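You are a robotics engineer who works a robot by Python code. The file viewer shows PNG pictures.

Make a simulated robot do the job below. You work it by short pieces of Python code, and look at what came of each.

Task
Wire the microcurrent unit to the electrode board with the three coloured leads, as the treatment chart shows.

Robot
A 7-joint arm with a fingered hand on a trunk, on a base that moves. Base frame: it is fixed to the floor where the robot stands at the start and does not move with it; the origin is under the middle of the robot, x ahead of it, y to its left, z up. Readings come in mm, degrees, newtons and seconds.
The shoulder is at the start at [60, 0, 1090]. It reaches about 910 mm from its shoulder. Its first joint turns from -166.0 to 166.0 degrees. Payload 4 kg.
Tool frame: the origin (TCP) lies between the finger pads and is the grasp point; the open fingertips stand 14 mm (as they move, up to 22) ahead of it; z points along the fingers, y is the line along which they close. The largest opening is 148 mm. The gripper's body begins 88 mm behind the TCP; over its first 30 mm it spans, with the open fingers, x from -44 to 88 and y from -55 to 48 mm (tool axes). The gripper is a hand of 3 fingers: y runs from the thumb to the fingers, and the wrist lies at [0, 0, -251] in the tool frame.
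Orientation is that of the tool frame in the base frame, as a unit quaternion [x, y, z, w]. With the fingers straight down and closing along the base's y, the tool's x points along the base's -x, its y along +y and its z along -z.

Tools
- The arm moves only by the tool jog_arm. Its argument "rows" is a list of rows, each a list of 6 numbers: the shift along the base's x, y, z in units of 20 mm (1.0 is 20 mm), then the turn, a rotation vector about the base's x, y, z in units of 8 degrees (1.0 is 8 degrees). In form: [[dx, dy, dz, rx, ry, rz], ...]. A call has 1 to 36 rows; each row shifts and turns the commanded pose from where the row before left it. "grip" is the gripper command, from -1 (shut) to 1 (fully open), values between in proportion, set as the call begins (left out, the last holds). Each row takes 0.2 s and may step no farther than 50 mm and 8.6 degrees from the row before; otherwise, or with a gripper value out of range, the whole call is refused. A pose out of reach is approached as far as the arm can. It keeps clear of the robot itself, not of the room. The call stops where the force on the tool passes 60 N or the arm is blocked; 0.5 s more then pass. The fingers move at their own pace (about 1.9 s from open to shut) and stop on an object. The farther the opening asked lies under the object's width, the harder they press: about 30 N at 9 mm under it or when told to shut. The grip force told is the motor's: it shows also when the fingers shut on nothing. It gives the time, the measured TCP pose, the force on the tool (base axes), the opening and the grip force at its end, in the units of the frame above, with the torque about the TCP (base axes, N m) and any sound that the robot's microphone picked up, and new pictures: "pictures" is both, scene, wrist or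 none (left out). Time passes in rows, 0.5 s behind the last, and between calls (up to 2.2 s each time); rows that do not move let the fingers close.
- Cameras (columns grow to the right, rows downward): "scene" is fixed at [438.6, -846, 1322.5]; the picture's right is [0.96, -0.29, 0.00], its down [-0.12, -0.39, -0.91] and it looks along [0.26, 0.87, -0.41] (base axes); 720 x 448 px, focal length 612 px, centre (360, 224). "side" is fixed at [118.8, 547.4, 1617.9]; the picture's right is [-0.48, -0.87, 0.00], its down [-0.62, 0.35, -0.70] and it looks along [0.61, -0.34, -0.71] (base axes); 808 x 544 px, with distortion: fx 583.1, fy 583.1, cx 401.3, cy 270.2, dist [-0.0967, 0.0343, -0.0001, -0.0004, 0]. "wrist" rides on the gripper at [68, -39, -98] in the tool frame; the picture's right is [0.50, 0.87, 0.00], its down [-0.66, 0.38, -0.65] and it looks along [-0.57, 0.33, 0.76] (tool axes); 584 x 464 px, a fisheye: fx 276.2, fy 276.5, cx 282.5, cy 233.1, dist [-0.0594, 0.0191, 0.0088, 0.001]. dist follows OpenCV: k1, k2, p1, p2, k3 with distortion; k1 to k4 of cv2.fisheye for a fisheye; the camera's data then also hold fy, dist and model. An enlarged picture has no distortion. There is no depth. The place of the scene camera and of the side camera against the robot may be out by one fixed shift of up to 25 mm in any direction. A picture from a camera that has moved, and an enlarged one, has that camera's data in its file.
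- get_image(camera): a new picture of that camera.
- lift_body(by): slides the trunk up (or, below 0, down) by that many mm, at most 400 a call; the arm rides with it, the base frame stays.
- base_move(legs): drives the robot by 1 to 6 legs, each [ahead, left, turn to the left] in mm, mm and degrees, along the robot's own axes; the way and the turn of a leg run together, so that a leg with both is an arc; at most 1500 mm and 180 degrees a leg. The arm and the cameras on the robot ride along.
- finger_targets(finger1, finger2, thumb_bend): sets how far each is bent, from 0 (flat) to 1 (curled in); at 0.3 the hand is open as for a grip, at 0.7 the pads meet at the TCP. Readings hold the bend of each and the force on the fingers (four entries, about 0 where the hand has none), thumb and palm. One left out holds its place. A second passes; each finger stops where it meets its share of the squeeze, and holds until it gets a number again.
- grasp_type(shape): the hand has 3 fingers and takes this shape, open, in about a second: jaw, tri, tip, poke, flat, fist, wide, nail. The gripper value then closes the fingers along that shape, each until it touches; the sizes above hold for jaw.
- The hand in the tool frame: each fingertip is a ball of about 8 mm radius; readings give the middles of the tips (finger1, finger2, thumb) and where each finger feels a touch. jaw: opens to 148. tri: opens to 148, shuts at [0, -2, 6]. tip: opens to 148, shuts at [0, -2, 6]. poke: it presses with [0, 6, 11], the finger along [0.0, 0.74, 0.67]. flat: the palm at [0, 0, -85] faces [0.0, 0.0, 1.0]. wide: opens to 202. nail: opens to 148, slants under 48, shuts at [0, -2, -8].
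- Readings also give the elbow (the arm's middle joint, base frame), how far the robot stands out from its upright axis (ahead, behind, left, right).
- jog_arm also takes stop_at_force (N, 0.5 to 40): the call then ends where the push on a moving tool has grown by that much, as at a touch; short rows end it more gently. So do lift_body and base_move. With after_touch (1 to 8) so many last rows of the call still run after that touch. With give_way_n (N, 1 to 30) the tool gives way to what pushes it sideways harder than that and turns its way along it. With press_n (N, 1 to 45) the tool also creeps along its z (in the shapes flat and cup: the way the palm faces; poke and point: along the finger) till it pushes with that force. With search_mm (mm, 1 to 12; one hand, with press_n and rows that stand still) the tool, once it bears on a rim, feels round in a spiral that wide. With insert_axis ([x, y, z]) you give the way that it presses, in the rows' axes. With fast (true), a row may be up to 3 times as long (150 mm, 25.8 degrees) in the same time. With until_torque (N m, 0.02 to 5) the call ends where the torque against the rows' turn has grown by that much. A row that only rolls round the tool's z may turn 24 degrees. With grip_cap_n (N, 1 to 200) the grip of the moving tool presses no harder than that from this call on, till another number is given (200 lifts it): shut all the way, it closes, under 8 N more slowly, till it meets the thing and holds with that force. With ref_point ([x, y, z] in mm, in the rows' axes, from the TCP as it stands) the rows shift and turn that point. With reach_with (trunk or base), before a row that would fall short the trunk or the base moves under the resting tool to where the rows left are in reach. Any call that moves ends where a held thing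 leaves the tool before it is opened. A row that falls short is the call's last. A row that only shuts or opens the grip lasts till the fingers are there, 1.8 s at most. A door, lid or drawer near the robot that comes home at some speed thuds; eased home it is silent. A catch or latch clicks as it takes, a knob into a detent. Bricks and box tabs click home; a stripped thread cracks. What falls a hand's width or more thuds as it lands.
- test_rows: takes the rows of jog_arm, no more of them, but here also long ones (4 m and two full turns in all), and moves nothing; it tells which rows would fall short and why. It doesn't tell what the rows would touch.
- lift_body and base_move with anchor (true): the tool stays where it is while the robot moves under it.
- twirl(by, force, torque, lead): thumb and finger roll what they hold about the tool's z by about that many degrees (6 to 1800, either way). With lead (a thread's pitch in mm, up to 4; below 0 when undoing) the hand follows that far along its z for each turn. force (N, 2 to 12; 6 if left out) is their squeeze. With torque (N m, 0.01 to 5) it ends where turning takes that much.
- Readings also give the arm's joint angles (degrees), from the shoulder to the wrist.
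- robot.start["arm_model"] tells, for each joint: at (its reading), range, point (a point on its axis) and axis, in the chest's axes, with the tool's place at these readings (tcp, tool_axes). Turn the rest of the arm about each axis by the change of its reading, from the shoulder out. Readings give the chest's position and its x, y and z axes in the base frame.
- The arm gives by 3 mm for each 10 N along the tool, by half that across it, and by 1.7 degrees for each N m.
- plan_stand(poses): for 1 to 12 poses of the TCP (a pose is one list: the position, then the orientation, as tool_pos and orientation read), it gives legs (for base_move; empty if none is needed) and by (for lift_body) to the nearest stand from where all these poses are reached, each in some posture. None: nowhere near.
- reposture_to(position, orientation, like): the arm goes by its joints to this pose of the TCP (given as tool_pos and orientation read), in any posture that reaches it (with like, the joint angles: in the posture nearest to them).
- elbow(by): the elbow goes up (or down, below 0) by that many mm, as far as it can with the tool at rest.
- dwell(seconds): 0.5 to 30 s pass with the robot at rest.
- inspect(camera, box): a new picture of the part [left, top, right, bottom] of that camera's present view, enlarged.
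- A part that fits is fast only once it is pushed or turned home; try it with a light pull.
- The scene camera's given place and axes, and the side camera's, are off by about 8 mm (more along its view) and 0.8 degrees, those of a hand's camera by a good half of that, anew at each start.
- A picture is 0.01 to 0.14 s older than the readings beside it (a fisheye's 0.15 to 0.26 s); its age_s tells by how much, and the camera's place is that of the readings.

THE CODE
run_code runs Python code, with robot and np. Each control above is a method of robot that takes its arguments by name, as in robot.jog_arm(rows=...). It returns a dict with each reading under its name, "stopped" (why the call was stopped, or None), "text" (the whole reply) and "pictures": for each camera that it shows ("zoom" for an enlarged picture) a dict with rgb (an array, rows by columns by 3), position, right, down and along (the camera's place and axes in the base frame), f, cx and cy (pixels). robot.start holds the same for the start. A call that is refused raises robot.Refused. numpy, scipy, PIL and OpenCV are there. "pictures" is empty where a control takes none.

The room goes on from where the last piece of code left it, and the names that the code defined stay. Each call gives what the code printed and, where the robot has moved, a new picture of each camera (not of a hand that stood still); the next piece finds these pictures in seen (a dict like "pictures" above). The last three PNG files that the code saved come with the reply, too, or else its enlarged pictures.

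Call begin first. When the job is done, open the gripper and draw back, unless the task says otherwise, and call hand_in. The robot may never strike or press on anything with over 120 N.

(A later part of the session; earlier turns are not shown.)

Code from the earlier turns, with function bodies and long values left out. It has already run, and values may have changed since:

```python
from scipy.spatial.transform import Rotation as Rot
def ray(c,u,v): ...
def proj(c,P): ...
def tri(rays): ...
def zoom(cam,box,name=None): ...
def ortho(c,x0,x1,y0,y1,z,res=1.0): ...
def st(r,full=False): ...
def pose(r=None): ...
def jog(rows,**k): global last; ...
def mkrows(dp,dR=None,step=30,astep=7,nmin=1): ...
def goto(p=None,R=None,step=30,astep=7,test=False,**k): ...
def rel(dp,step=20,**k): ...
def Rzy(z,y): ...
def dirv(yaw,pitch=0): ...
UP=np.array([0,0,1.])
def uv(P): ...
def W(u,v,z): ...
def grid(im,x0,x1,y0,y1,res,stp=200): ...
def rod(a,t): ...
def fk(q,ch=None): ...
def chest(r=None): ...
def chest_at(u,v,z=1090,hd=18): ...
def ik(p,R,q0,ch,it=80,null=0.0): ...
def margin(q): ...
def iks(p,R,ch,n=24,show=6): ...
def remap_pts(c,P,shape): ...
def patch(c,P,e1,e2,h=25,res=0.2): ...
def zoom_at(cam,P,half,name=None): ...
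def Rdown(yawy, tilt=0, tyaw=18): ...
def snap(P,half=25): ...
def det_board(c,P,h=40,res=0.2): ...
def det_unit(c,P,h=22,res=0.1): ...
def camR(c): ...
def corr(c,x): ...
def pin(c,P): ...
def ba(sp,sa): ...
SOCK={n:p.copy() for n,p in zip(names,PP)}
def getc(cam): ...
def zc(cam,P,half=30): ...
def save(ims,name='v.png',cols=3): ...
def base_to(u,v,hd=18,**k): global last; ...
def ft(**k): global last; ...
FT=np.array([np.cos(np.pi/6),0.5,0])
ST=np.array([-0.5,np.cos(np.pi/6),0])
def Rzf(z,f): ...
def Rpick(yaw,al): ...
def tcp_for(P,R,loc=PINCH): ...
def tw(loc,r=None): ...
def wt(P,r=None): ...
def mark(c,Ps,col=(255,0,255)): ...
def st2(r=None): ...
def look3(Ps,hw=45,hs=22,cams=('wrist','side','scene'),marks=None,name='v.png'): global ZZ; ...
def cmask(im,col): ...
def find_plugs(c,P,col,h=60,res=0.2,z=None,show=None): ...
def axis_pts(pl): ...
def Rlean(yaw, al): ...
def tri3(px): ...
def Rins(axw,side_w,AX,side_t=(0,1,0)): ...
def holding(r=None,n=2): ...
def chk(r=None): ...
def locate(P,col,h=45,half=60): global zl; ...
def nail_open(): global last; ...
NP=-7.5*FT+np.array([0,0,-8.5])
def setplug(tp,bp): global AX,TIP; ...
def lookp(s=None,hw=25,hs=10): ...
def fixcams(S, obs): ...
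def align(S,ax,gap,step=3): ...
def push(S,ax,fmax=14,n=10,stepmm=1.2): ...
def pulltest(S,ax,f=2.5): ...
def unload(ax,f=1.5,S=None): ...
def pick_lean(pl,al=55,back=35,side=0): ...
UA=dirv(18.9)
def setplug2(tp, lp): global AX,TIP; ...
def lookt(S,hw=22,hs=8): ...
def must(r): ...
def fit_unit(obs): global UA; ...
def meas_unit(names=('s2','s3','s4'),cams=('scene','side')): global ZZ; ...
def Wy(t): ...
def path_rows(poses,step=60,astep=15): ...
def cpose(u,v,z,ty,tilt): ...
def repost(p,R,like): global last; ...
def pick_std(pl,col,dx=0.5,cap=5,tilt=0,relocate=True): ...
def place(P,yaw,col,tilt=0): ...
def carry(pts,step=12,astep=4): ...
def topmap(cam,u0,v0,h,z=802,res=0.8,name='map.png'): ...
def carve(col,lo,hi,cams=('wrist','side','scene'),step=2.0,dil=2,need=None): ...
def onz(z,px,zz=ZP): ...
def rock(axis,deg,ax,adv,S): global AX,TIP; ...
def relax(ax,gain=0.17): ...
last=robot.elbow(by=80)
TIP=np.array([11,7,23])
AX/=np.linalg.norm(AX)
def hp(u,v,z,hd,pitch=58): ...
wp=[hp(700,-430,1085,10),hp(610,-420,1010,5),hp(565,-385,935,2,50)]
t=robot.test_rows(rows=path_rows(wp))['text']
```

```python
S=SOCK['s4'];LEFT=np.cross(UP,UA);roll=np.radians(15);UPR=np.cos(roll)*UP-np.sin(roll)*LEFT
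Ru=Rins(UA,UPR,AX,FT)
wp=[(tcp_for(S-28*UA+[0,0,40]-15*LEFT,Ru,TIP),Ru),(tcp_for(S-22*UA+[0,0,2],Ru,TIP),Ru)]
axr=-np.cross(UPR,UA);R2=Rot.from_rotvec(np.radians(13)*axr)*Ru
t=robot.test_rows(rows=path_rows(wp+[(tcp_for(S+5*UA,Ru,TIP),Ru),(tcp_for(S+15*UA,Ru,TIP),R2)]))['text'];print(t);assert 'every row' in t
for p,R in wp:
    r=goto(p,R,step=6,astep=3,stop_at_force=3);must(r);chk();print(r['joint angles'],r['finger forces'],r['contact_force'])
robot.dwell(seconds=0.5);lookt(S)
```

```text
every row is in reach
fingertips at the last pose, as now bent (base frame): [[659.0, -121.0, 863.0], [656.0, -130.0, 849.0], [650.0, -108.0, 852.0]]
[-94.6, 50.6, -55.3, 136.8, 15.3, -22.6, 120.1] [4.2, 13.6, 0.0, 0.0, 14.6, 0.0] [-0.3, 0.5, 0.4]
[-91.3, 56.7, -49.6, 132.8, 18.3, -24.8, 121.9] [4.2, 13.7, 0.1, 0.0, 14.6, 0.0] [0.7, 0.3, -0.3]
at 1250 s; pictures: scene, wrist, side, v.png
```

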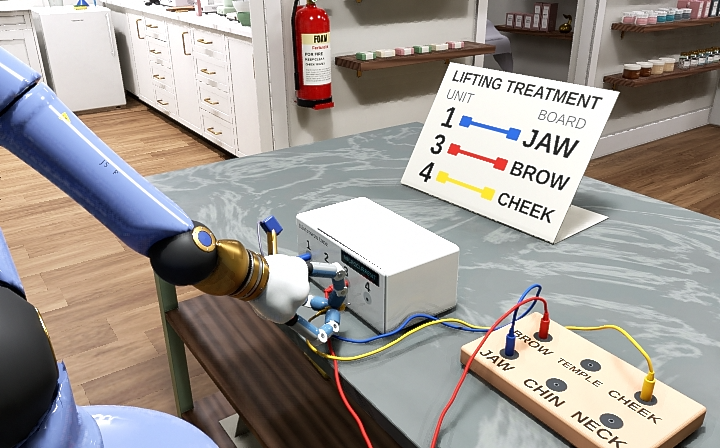

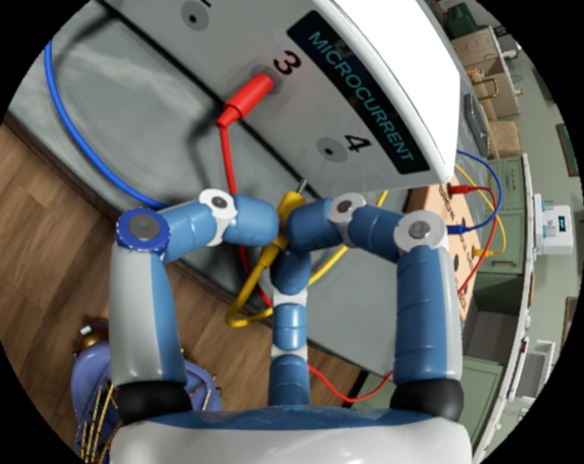

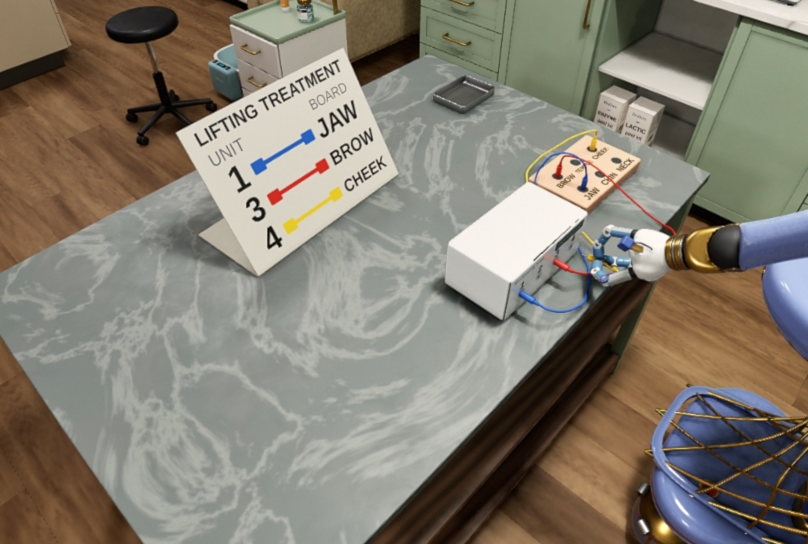

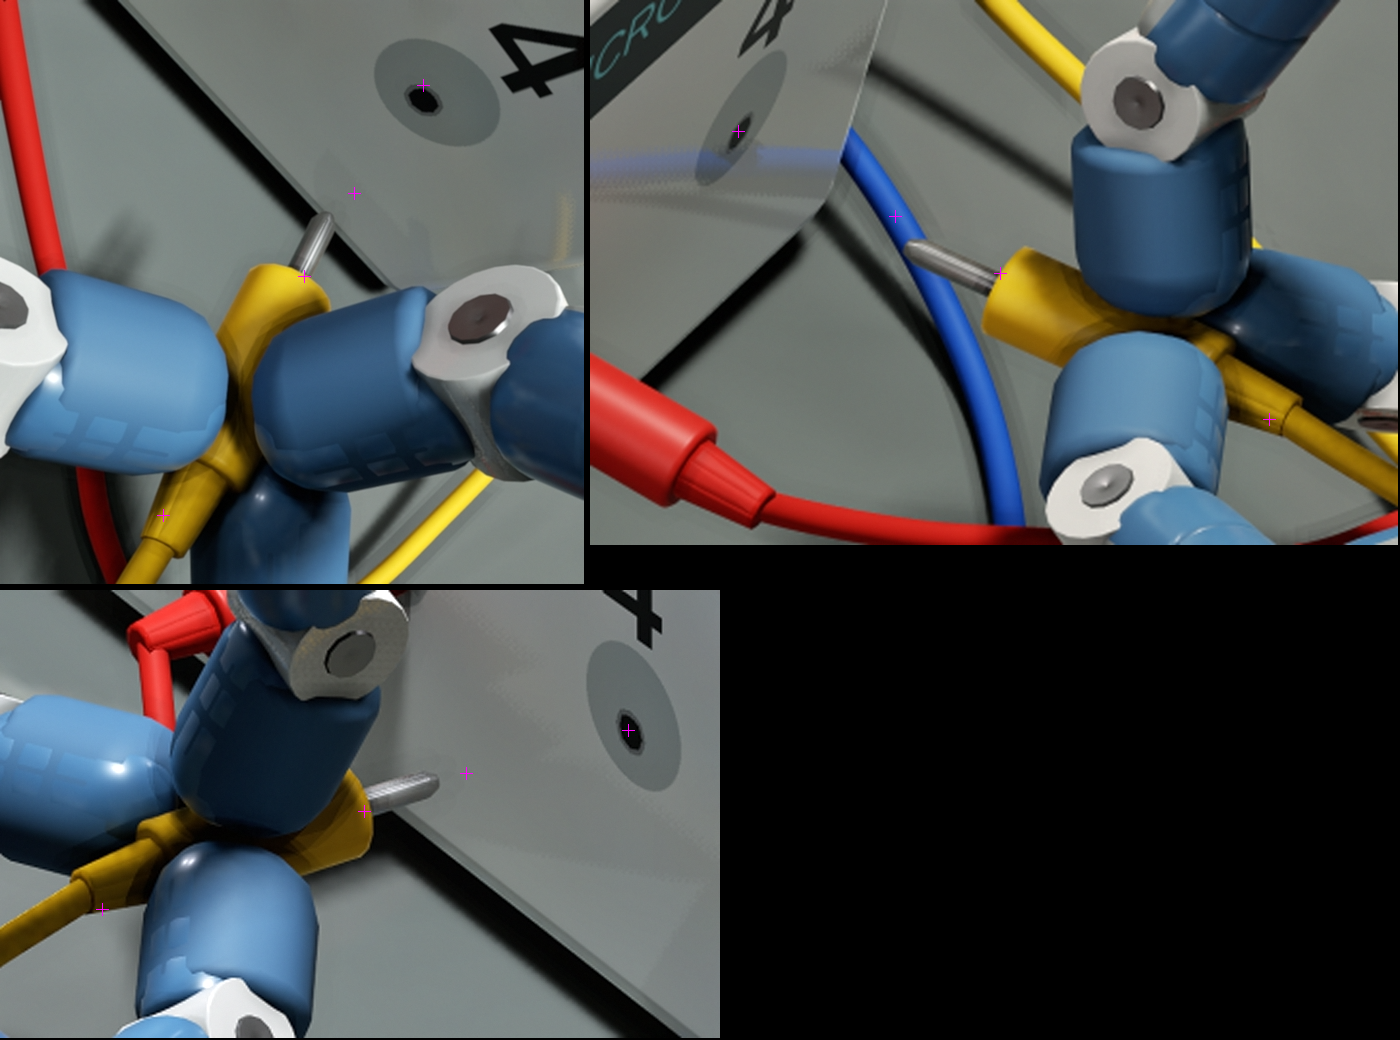

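```python
fixcams(S,[(423,100),(741,133),(630,732)])
setplug([(329,213),(905,247),(439,780)],[(161,548),(1291,418),(83,893)])
r=align(S,UA,7);must(r);chk()
robot.dwell(seconds=0.5);lookt(S)
```

```text
shift [0.87 1.92 0.48]
  shift [0.38 0.16 0.13]
  shift [-0.2   0.17  0.17]
err [0.11 0.24 0.17] [0.17 0.13 0.11] len 52.32423983942287
TIP [14.3   2.55 26.95] AX [51.02 16.76 84.36] alpha 32.480563432806086 side -6.310750967549602 world axis [93.93 33.4  -7.88]
  along -33.6 s 1.2 n 14.5
  along -41.1 s 11.9 n 2.1
  along -40.2 s -11.5 n 1.4
turn 4.9 tip off [-19.46  -2.03   0.34]
at 1253 s; pictures: scene, wrist, side, v.png
```

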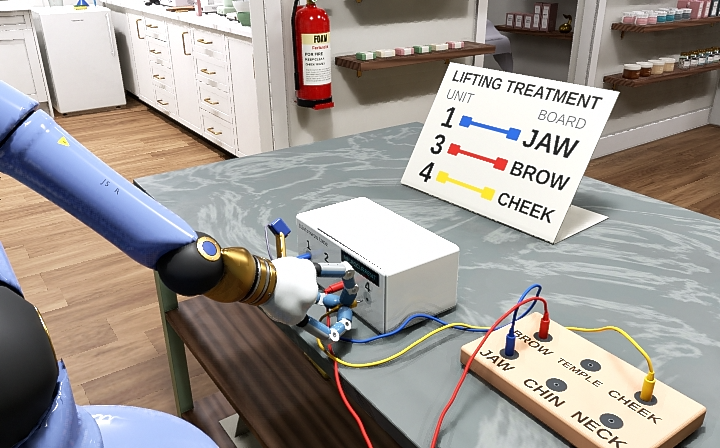

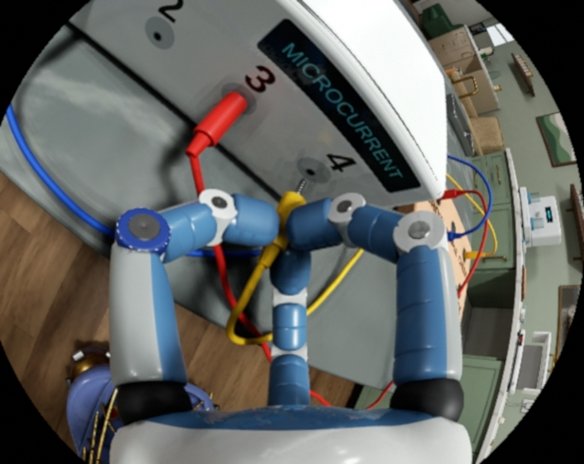

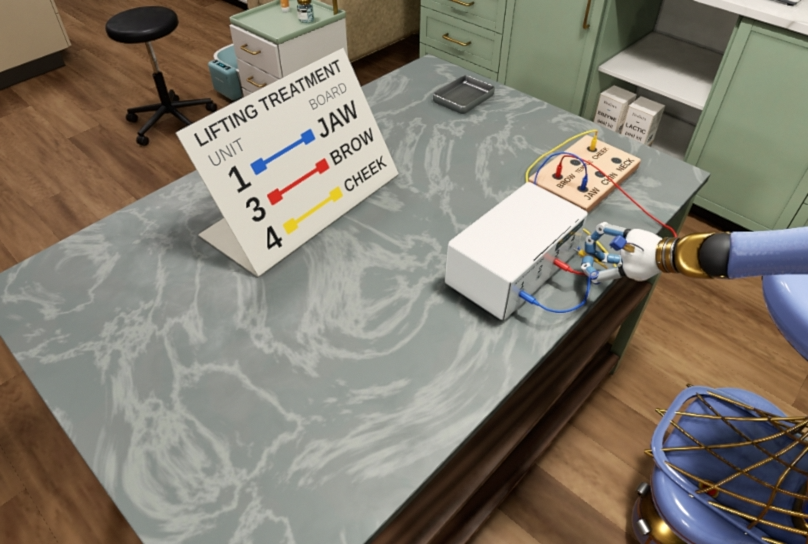

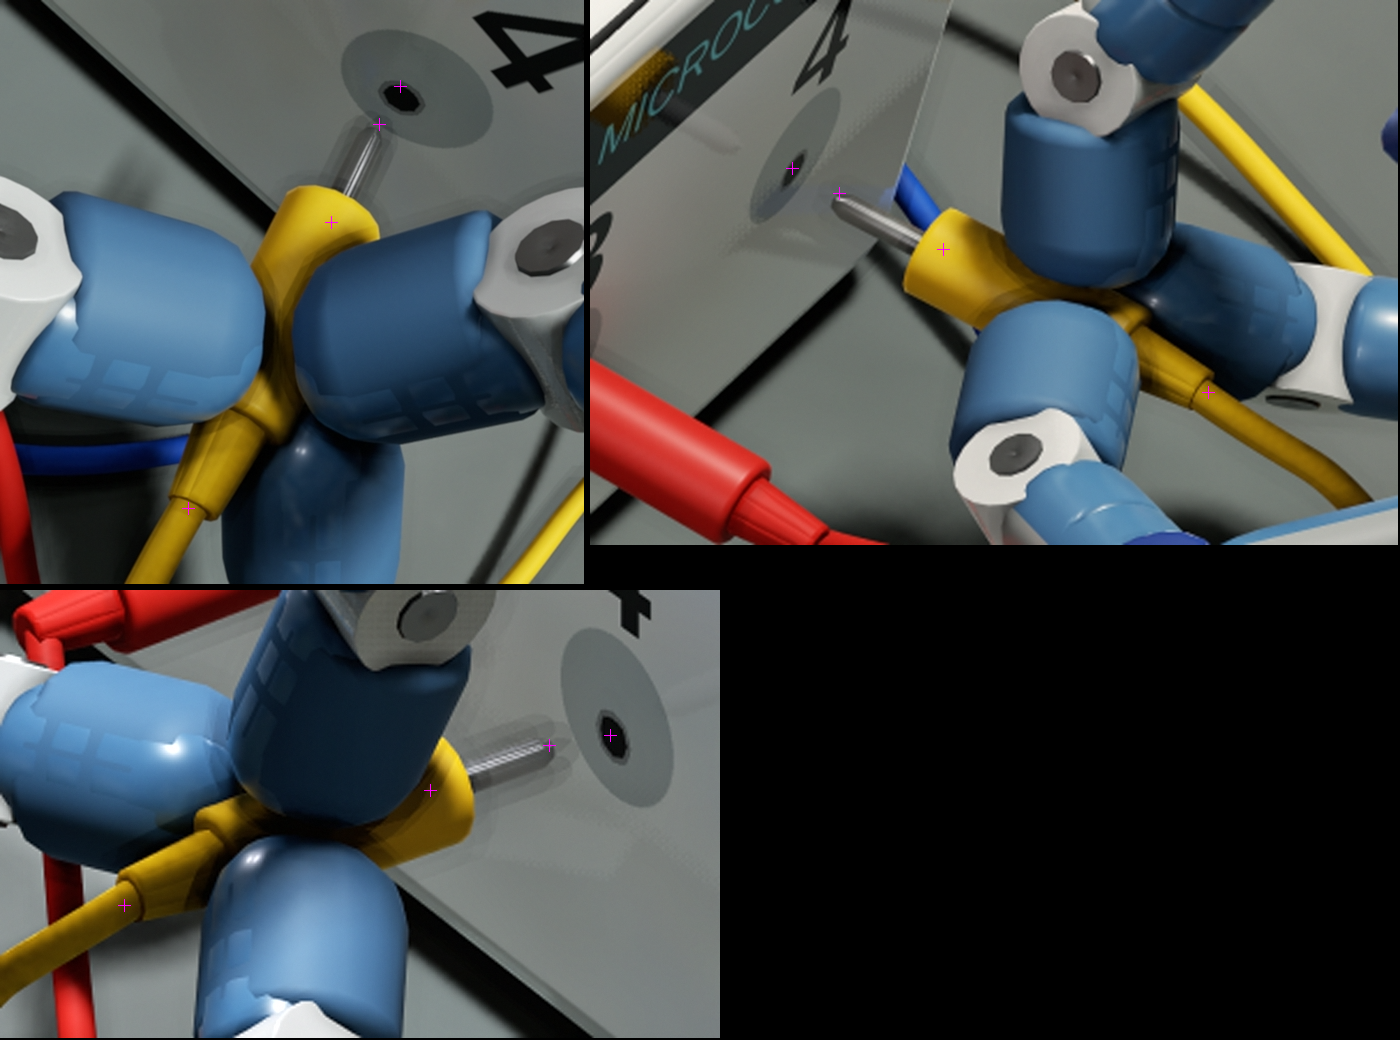

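```python
fixcams(S,[(402,98),(795,170),(613,737)])
setplug([(377,129),(833,199),(554,748)],[(193,508),(1203,392),(130,899)])
r=align(S,UA,2.5,step=1.5);must(r);chk()
robot.dwell(seconds=0.5);print(uv(tw(TIP)-S))
look3(np.array([S,S-20*UA]),hw=20,hs=7,marks=np.array([S,tw(TIP)]))
```

```text
shift [0.55 1.27 0.19]
  shift [0.37 0.18 0.11]
  shift [-0.24  0.18  0.16]
err [0.12 0.1  0.03] [0.25 0.13 0.13] len 52.317192112145804
TIP [14.3   1.9  27.98] AX [49.46 16.41 85.35] alpha 31.408976240579797 side -6.037331413841923 world axis [95.18 30.59 -2.11]
  along -34.6 s 1.8 n 14.7
  along -41.8 s 12.5 n 2.2
  along -41.1 s -10.9 n 1.5
turn 1.2 tip off [-4.22  0.18  0.26]
[-2.18 -0.44  0.27]
at 1254 s; pictures: scene, wrist, side, v.png
```

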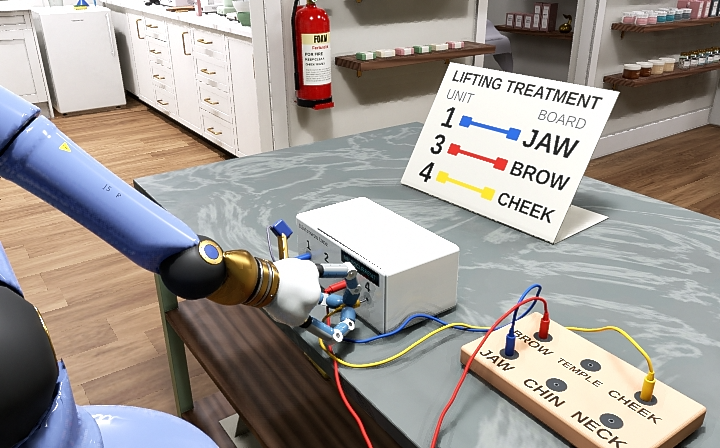

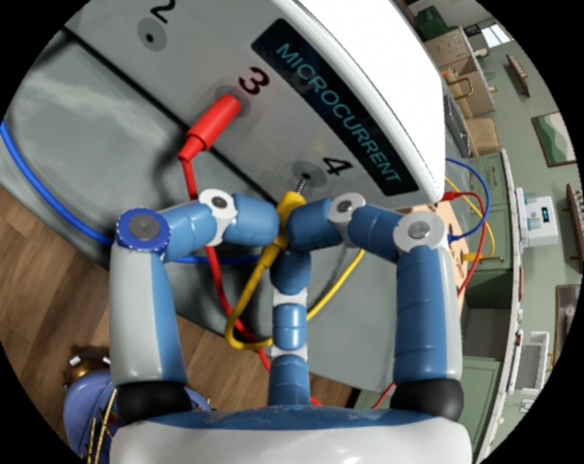

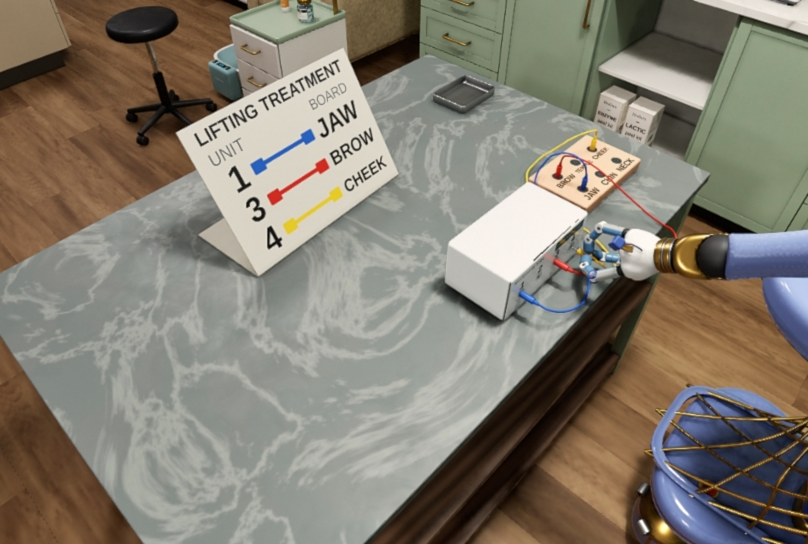

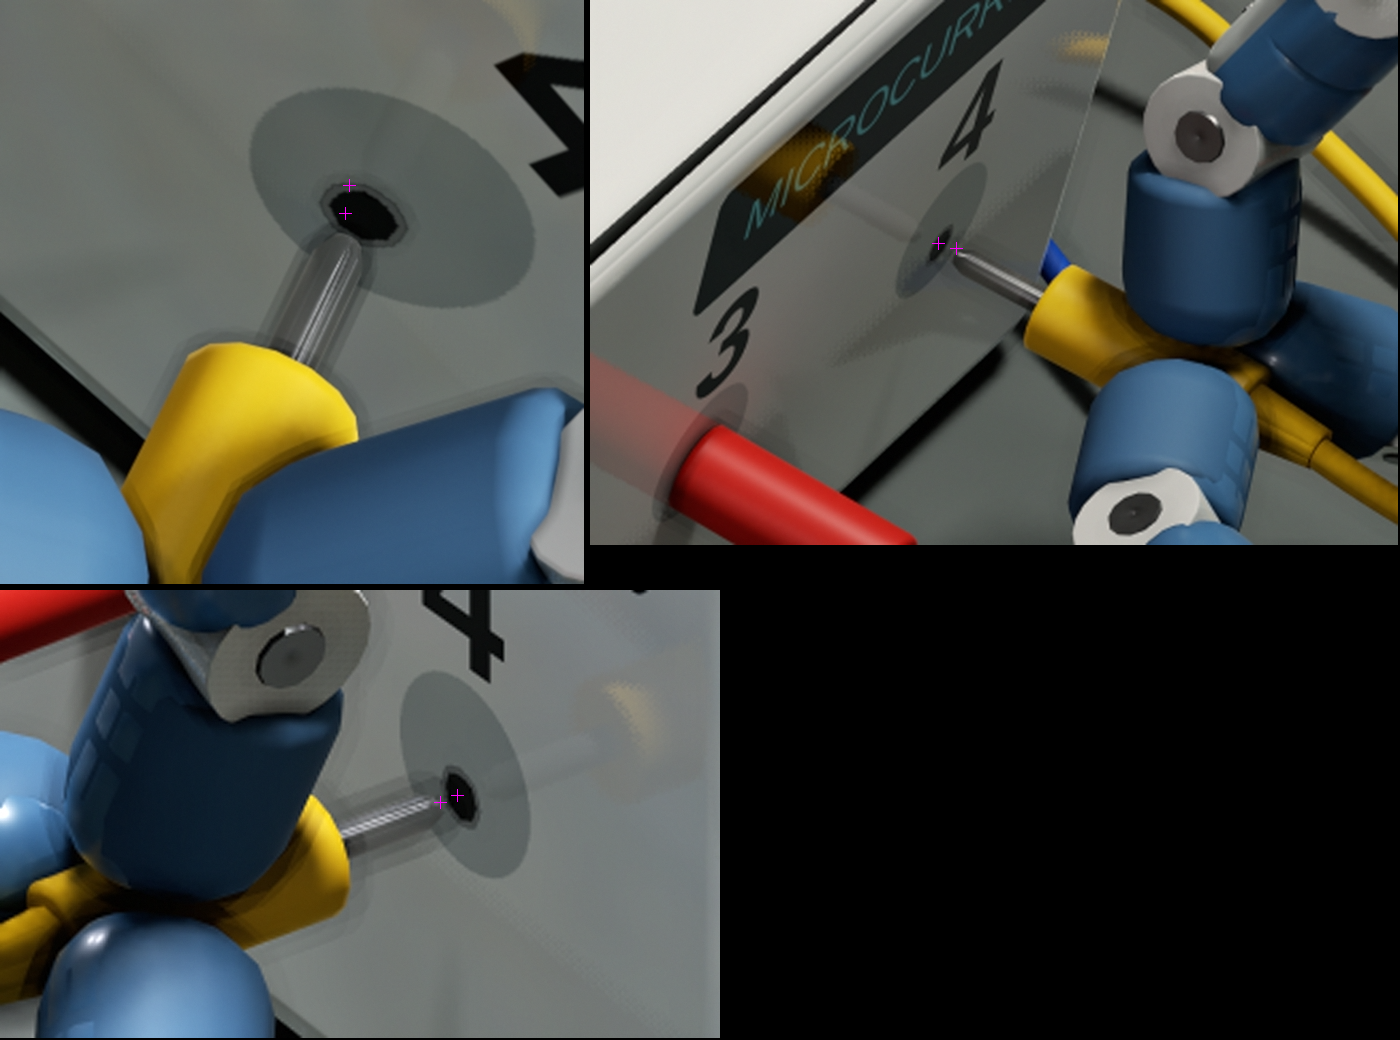

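```python
fixcams(S,[(364,215),(941,245),(460,797)])
t,e=tri3([(350,235),(957,253),(440,802)]);print(uv(t-S),e)
TIP=wt(t);d=S-t;lat=d-(d@UA)*UA
if np.linalg.norm(lat)>0.4: r=jog([list(lat/40)+[0,0,0]]*2+[[0]*6])
push(S,UA,fmax=5,n=9,stepmm=1.2);relax(UA);st2()
look3(np.array([S,S-30*UA]),hw=20,hs=8,marks=np.array([S,S-30*UA]))
```

```text
shift [ 0.43  2.12 -0.19]
  shift [0.36 0.16 0.12]
  shift [-0.2   0.17  0.16]
[-2.21  0.21  0.17] [0.18 0.19 0.11]
depth -1.0 Fax -0.0 F [ 0.04 -0.04 -0.16] ff [4.5, 14.3, 0.0, 0.1, 14.5, 0.0] t1 [2.8, -0.1, -1.3] None []
depth 0.4 Fax 0.0 F [ 0.11 -0.48  0.31] ff [4.5, 14.3, 0.0, 0.1, 14.5, 0.0] t1 [3.4, -0.7, -1.2] None []
depth 2.6 Fax -0.1 F [ 0.15 -0.07 -0.32] ff [4.4, 14.3, 0.0, 0.1, 14.5, 0.0] t1 [3.1, 0.1, -0.9] None []
depth 4.0 Fax 0.5 F [-0.5  -0.08  0.54] ff [5.3, 14.1, 0.0, 0.0, 14.7, 0.1] t1 [4.1, -0.3, -1.5] None []
depth 4.6 Fax 1.2 F [-1.37  0.28  0.26] ff [4.1, 14.5, 0.1, 0.0, 14.9, 0.0] t1 [4.4, -0.2, -0.4] None []
depth 4.8 Fax 1.9 F [-2.    0.09 -0.1 ] ff [7.2, 17.4, 0.0, 0.0, 18.2, 0.1] t1 [3.7, 0.1, -1.1] None []
depth 5.8 Fax 4.4 F [-4.46 -0.51  0.31] ff [7.7, 17.3, 0.0, 0.0, 18.2, 0.0] t1 [4.1, -0.5, -1.4] None []
depth 7.0 Fax 3.1 F [-3.29  0.1   0.25] ff [7.7, 17.4, 0.0, 0.0, 17.8, 0.1] t1 [4.7, -0.1, -1.1] None []
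depth 9.0 Fax 3.0 F [-2.87 -0.95  0.34] ff [8.1, 17.8, 0.1, 0.0, 18.3, 0.0] t1 [3.9, -0.2, -1.0] None []
relax [-2.95, -0.69, 0.35] []
t 1263.3 pos [ 659.8 -121.8  850.9] F [-2.5 -0.3  0.2] M [0.   0.   0.01] w 8.4 gf 17.3 stopped None
  bend [0.74, 0.73, 0.6] ff [8.0, 17.7, 0.0, 0.1, 18.5, 0.0] tips [[7.3, 4.2, -9.0], [-10.4, 7.2, -7.7], [0.0, -13.9, -8.8]] touch [[4.4, -0.5, -0.9], [-7.6, 1.3, -2.2], [-3.0, -9.6, -2.3]]
at 1263 s; pictures: scene, wrist, side, v.png
```

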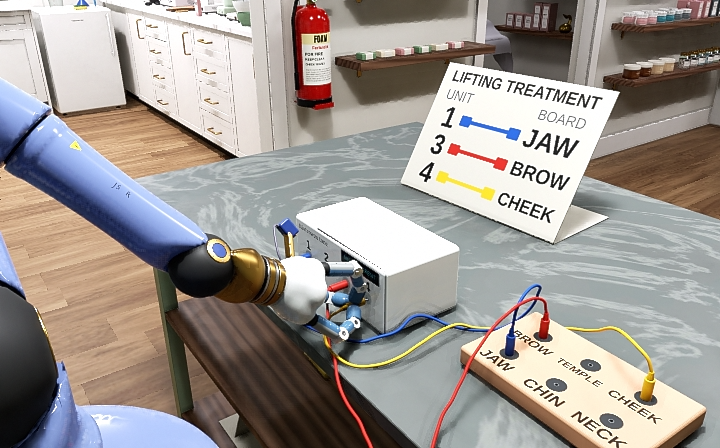

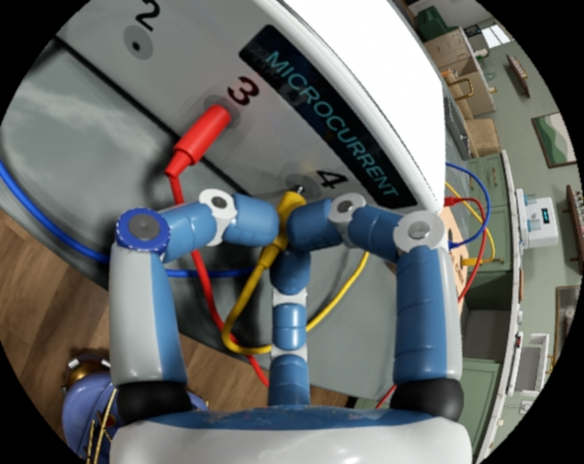

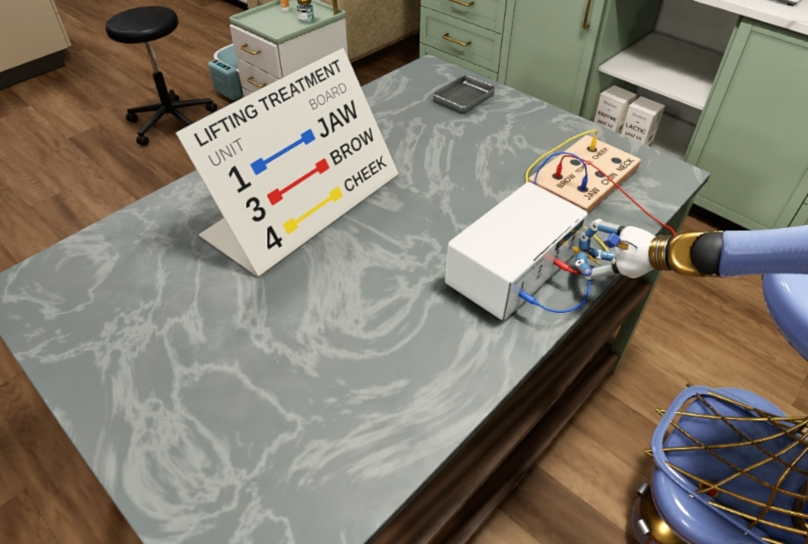

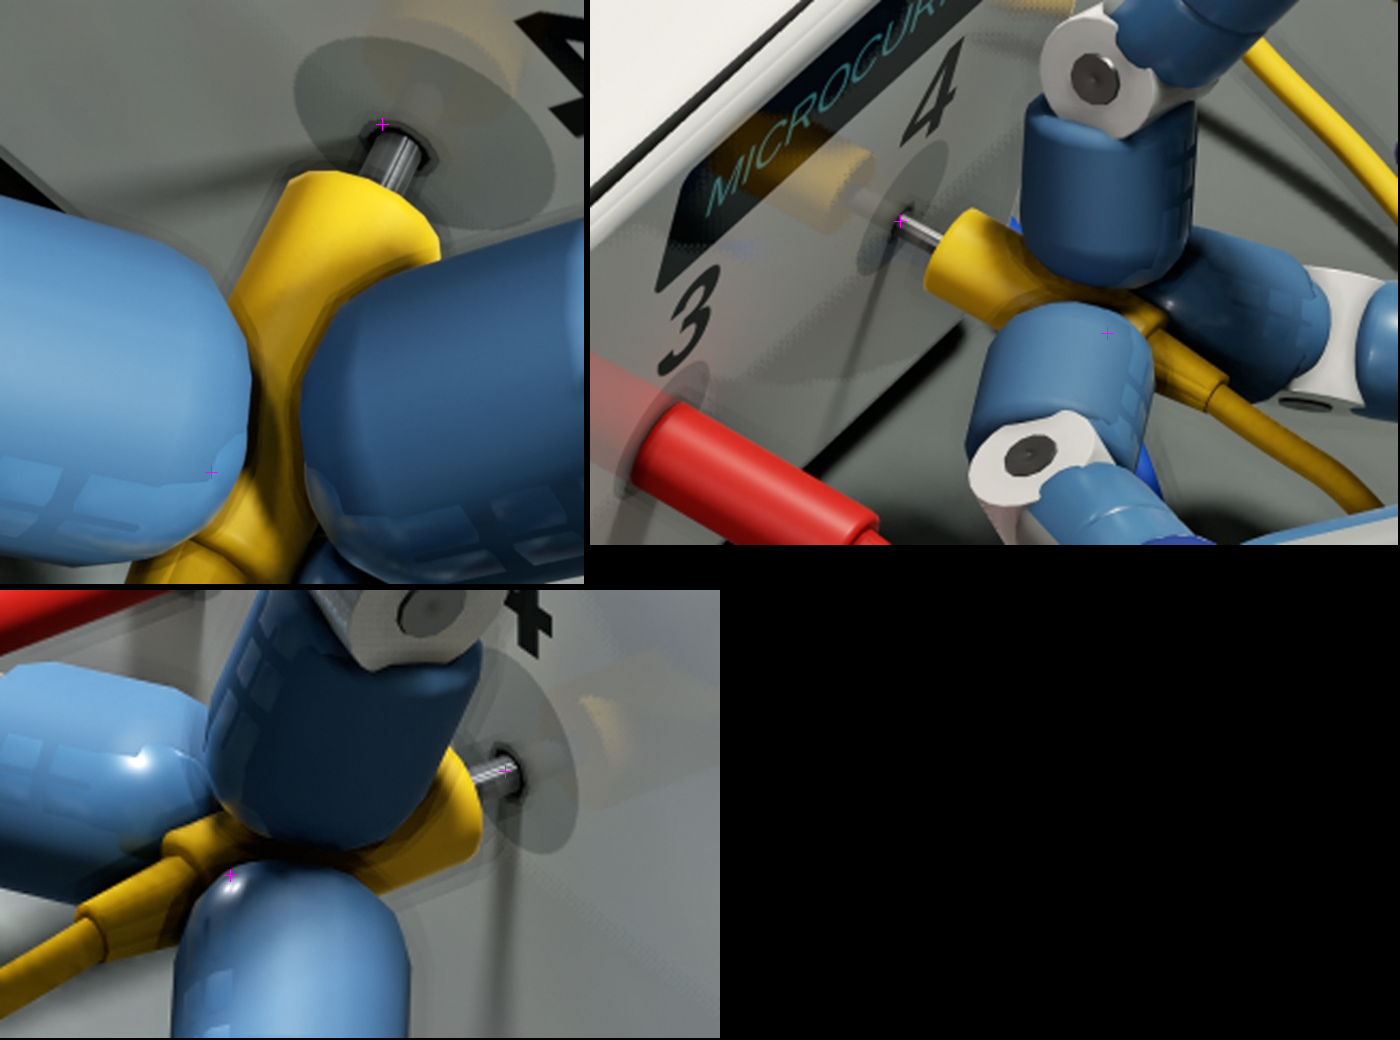

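```python
j,e=tri3([None,(1095,78),(432,607)]);print('finger1 joint from panel',(S-j)@UA,e)
f=np.array(last['fingertips']);axr=pose()[1].apply(f[2]-f[1]);axr=axr-(axr@UA)*UA;axr/=np.linalg.norm(axr);print(axr,-np.cross(UPR,UA))
r=rock(axr,2.5,UA,0.3,S);relax(UA)
r=jog([[0]*6]*4,grip=-1,grip_cap_n=20);st2()
push(S,UA,fmax=9.5,n=5,stepmm=0.9);relax(UA)
look3(np.array([S,S-30*UA]),hw=20,hs=8,marks=np.array([S,S-30*UA]))
```

```text
finger1 joint from panel 15.186344727198994 [0.01 0.01]
[-0.3   0.94  0.17] [ 0.29 -0.92 -0.26]
depth 9.3 F [-1.63  0.5   1.41] ff [9.2, 17.0, 0.1, 0.0, 18.4, 0.0] None []
relax [-3.0, -0.12, 1.66] []
t 1266.1 pos [ 660.3 -123.4  850.4] F [-2.7  0.1  1.8] M [ 0.03 -0.06  0.01] w 8.3 gf 19.8 stopped None
  bend [0.75, 0.73, 0.6] ff [12.3, 19.5, 0.0, 0.0, 20.5, 0.0] tips [[7.3, 4.2, -9.0], [-10.4, 7.2, -7.7], [0.0, -13.9, -8.8]] touch [[3.9, 0.3, -1.7], [-7.9, -0.4, -2.4], [-3.4, -9.0, -3.1]]
depth 10.1 Fax 4.4 F [-4.38 -0.81  1.2 ] ff [11.3, 19.7, 0.0, 0.0, 21.0, 0.1] t1 [4.2, 0.5, -1.5] None []
depth 10.0 Fax 5.5 F [-5.31 -1.43  1.07] ff [10.0, 20.1, 0.1, 0.0, 21.6, 0.0] t1 [4.2, 0.2, -2.8] None []
depth 12.5 Fax 4.7 F [-4.64 -1.01  1.43] ff [11.7, 19.5, 0.1, 0.0, 21.2, 0.0] t1 [2.7, -0.6, -1.4] None []
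depth 12.9 Fax 6.9 F [-6.56 -2.19  2.06] ff [12.7, 20.8, 0.0, 0.1, 21.5, 0.0] t1 [3.4, 0.2, -2.0] None []
depth 11.6 Fax 7.1 F [-6.64 -2.56  1.88] ff [11.9, 22.1, 0.0, 0.1, 22.4, 0.0] t1 [3.7, -0.6, -1.7] None []
relax [-8.61, -2.79, 1.09] []
at 1272 s; pictures: scene, wrist, side, v.png
```

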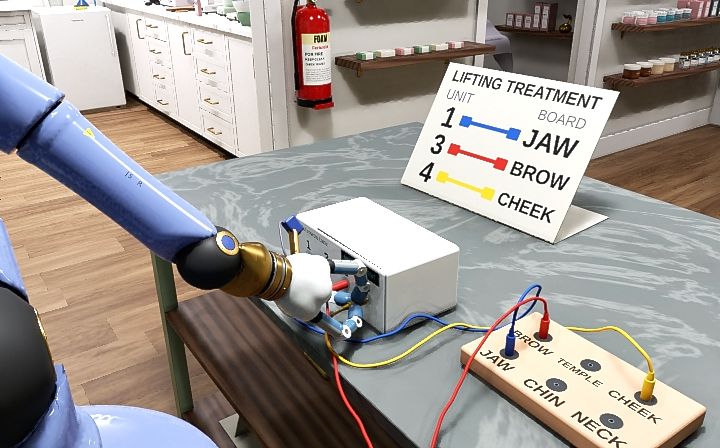

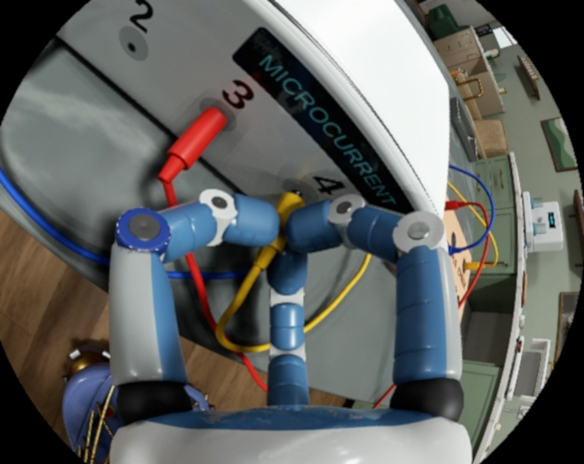

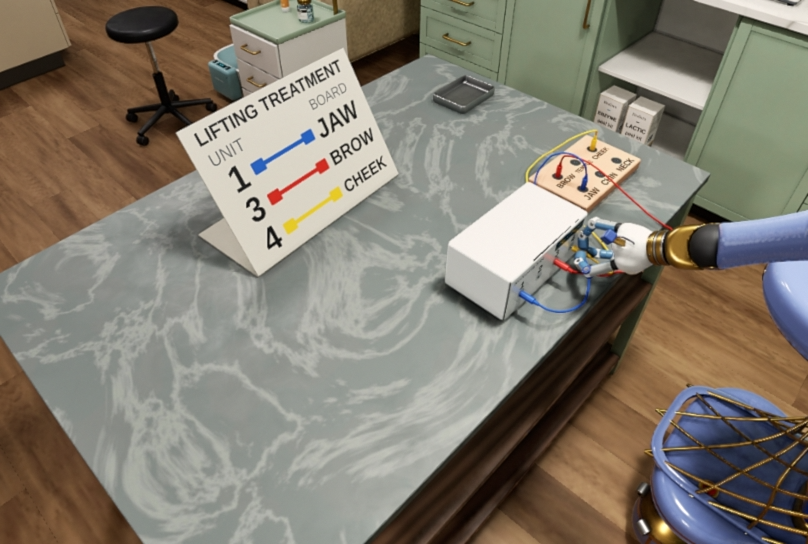

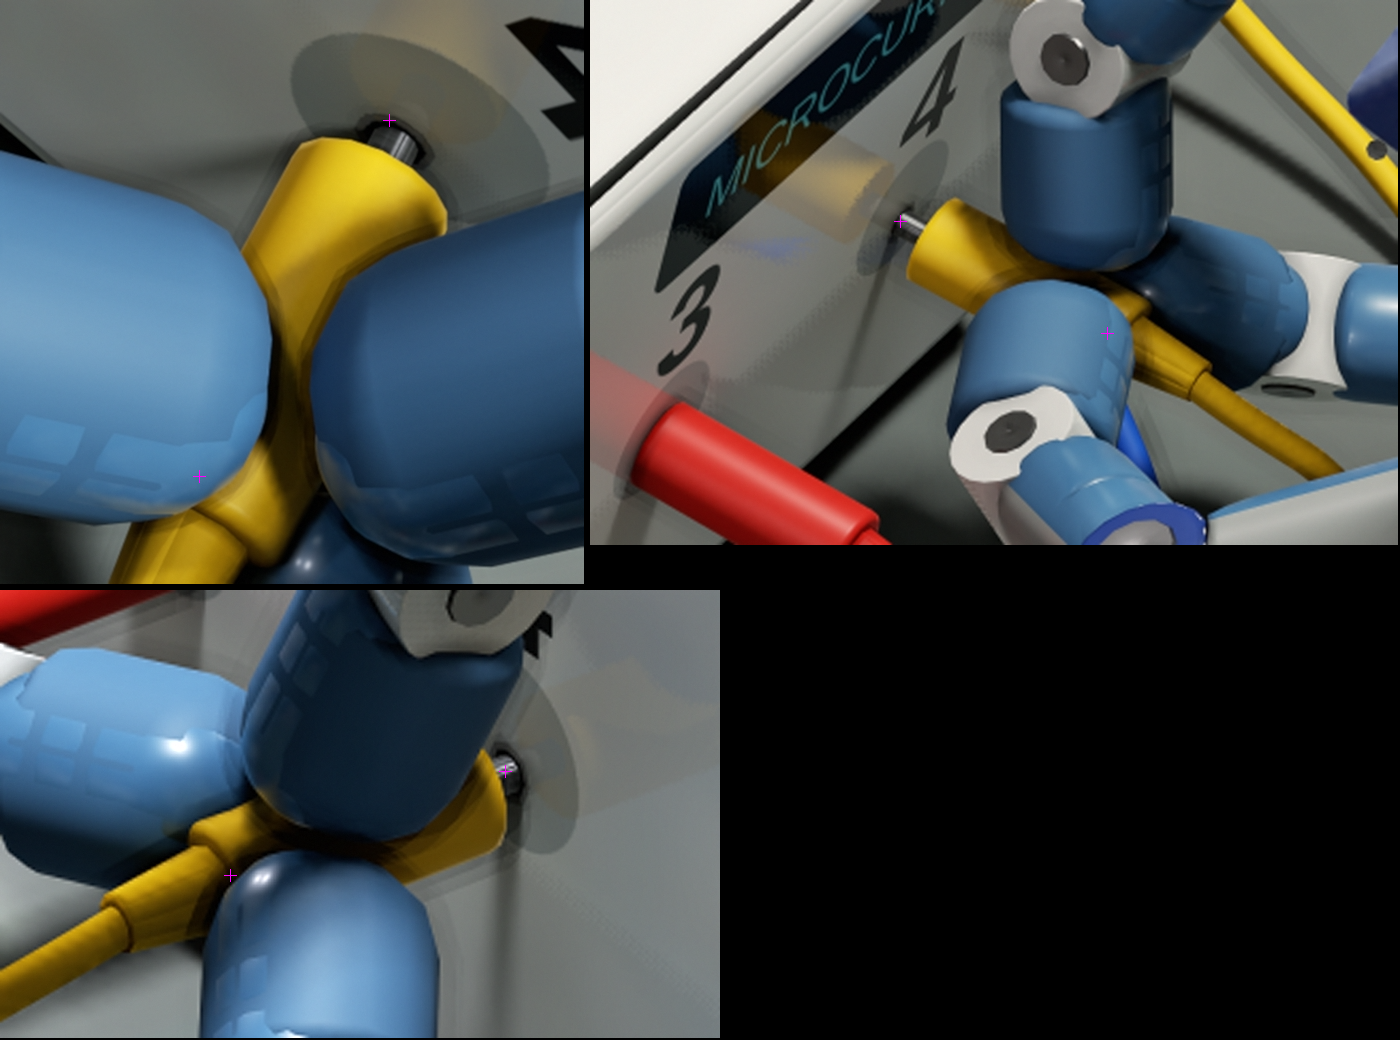

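```python
axr=-axr
unload(UA,f=4.5)
for k in range(4):
    r=rock(axr,2.5,UA,0.0,S);relax(UA)
st2()
look3(np.array([S,S-30*UA,S+[0,0,30]]),hw=20,hs=8,marks=np.array([S,S-30*UA]))
```

```text
unloaded to 4.7
depth 12.6 F [-2.27 -2.14 -0.5 ] ff [8.8, 22.8, 0.0, 0.0, 22.9, 0.1] None []
relax [-3.71, -2.18, 1.16] []
depth 12.7 F [-4.95 -3.24 -0.18] ff [9.5, 22.7, 0.0, 0.1, 22.9, 0.1] None []
relax [-6.17, -1.86, -0.95] []
depth 12.7 F [-4.87 -2.16 -0.84] ff [8.7, 22.4, 0.1, 0.1, 23.3, 0.0] None []
relax [-4.79, -1.84, -0.84] []
depth 12.7 F [-4.02 -1.65 -2.67] ff [4.7, 23.8, 0.1, 0.0, 23.8, 0.1] None []
relax [-5.59, -1.66, -2.99] []
t 1279.0 pos [ 662.1 -123.9  850.6] F [-5.8 -2.1 -2.2] M [-0.08  0.09  0.02] w 8.1 gf 19.4 stopped None
  bend [0.74, 0.73, 0.6] ff [5.1, 23.8, 0.1, 0.0, 24.4, 0.1] tips [[7.1, 3.2, -8.5], [-10.4, 5.7, -9.1], [0.0, -13.9, -8.8]] touch [[2.7, -1.2, -0.2], [-8.5, -0.2, -3.8], [-3.4, -8.7, -4.9]]
at 1279 s; pictures: scene, wrist, side, v.png
```

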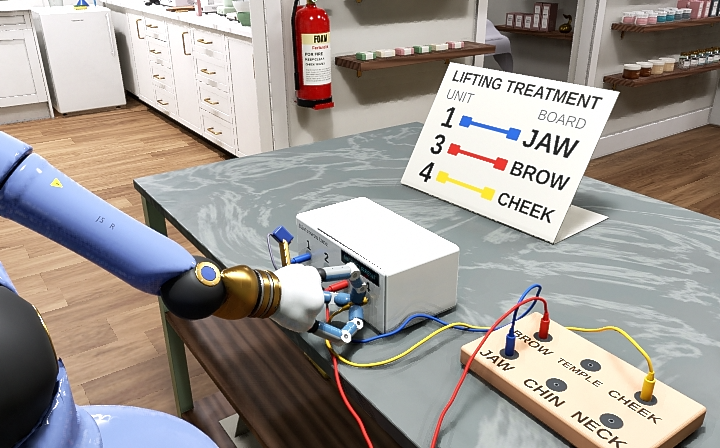

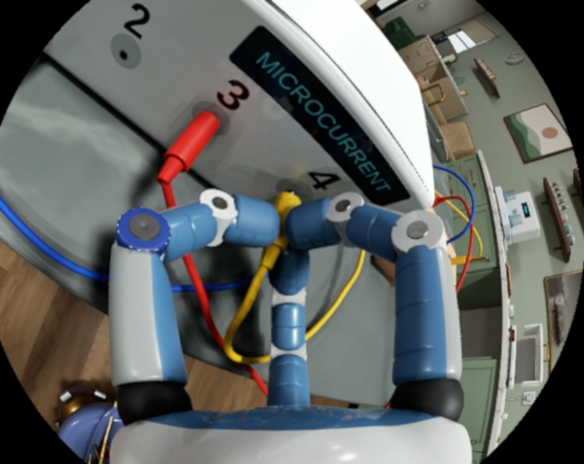

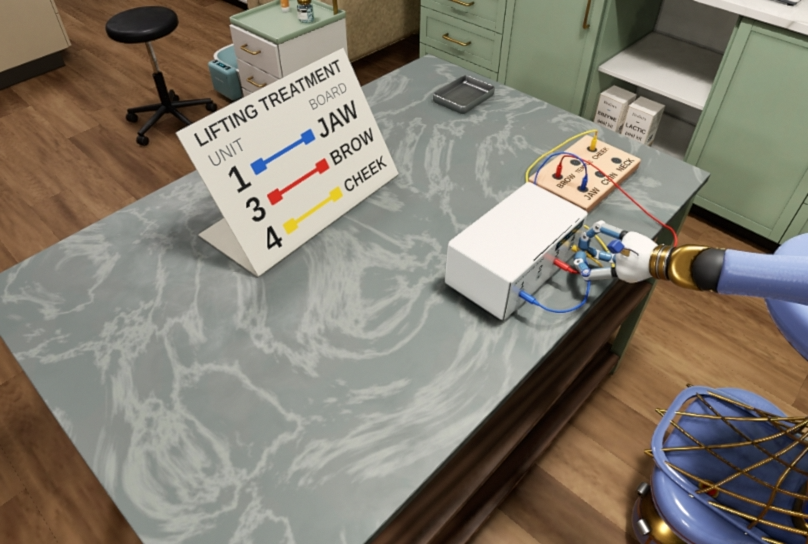

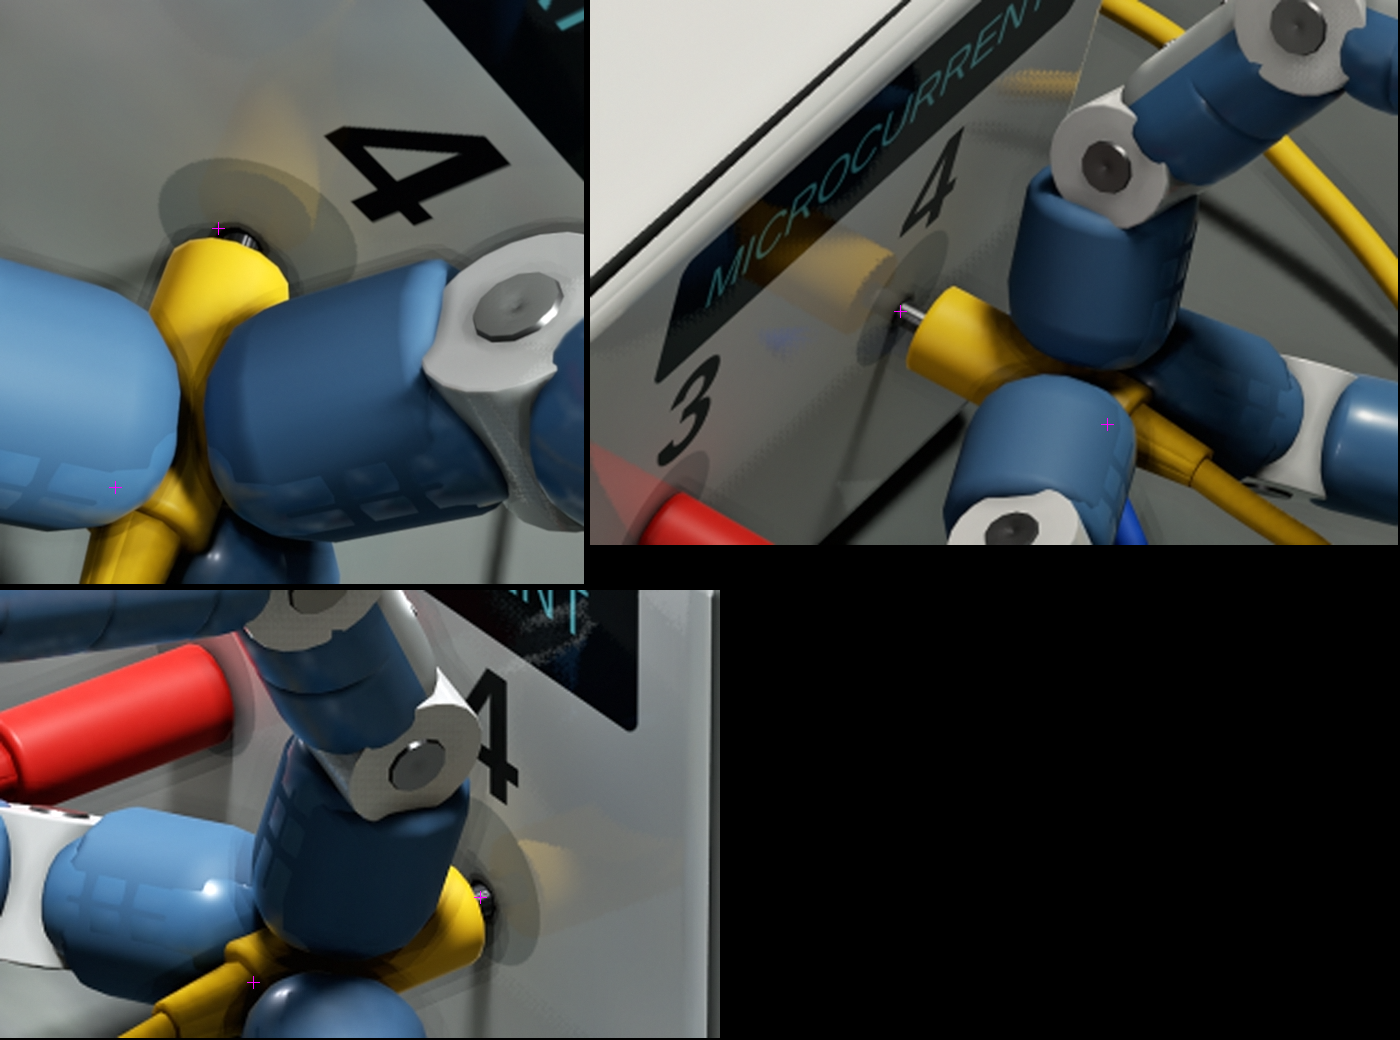

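```python
j,e=tri3([None,(1106,166),(416,765)]);print('finger1 joint from panel',(S-j)@UA)
for k in range(3):
    F=np.array(last['mean force']);lat=F-(F@UA)*UA
    if np.linalg.norm(lat)<1.0: break
    relax(UA,0.2)
push(S,UA,fmax=12.8,n=10,stepmm=0.8);st2()
look3(np.array([S,S-30*UA,S+[0,0,30]]),hw=20,hs=8,marks=np.array([S,S-30*UA]))
```

```text
finger1 joint from panel 16.166385617143774
relax [-5.94, -1.68, -2.71] []
relax [-5.88, -1.49, -0.76] []
depth 13.3 Fax 5.6 F [-5.56 -0.94  1.47] ff [10.5, 22.3, 0.0, 0.1, 23.7, 0.1] t1 [4.0, -0.9, -0.8] None []
depth 13.5 Fax 9.5 F [-9.19 -2.39  2.17] ff [11.0, 22.3, 0.0, 0.0, 24.0, 0.0] t1 [3.6, -1.0, -1.2] None []
depth 13.7 Fax 9.5 F [-9.78 -0.74  0.65] ff [8.4, 22.9, 0.0, 0.0, 24.8, 0.1] t1 [3.2, -1.1, -1.8] None []
depth 13.7 Fax 9.6 F [-9.78 -0.97  0.27] ff [8.4, 22.9, 0.0, 0.0, 24.8, 0.0] t1 [2.4, -1.2, -1.0] None []
depth 14.9 Fax 11.1 F [-10.91  -2.38   0.16] ff [9.0, 23.3, 0.0, 0.1, 24.4, 0.1] t1 [2.9, -0.5, -1.5] None []
depth 14.9 Fax 11.1 F [-10.77  -2.72  -0.16] ff [8.8, 23.4, 0.0, 0.0, 24.6, 0.1] t1 [2.7, -0.4, -1.2] None []
depth 15.2 Fax 12.8 F [-12.11  -4.01   0.14] ff [9.1, 23.6, 0.0, 0.0, 24.1, 0.1] t1 [3.3, -0.8, -2.2] None []
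depth 17.3 Fax 10.3 F [-10.33  -1.55  -0.06] ff [7.6, 22.8, 0.0, 0.0, 23.4, 0.0] t1 [3.3, 0.1, -2.6] None []
depth 17.5 Fax 9.1 F [-8.98 -1.68  0.22] ff [6.9, 22.9, 0.0, 0.1, 22.9, 0.1] t1 [2.8, -1.2, -2.5] None []
depth 19.8 Fax 9.7 F [-9.54 -2.    0.05] ff [6.8, 23.1, 0.0, 0.0, 22.6, 0.0] t1 [2.4, -1.5, -2.1] None ['heard: snap']
t 1289.6 pos [ 668.7 -121.4  850.3] F [-9.  -2.4 -0.9] M [-0.01  0.06  0.05] w 9.6 gf 20.2 stopped None
  bend [0.75, 0.73, 0.6] ff [6.8, 23.1, 0.0, 0.0, 22.6, 0.0] tips [[6.5, 3.8, -8.9], [-11.1, 5.9, -9.2], [0.0, -13.9, -8.8]] touch [[2.4, -1.5, -2.1], [-9.4, -1.5, -4.0], [-3.4, -10.5, -6.5]]
at 1290 s; pictures: scene, wrist, side, v.png
```

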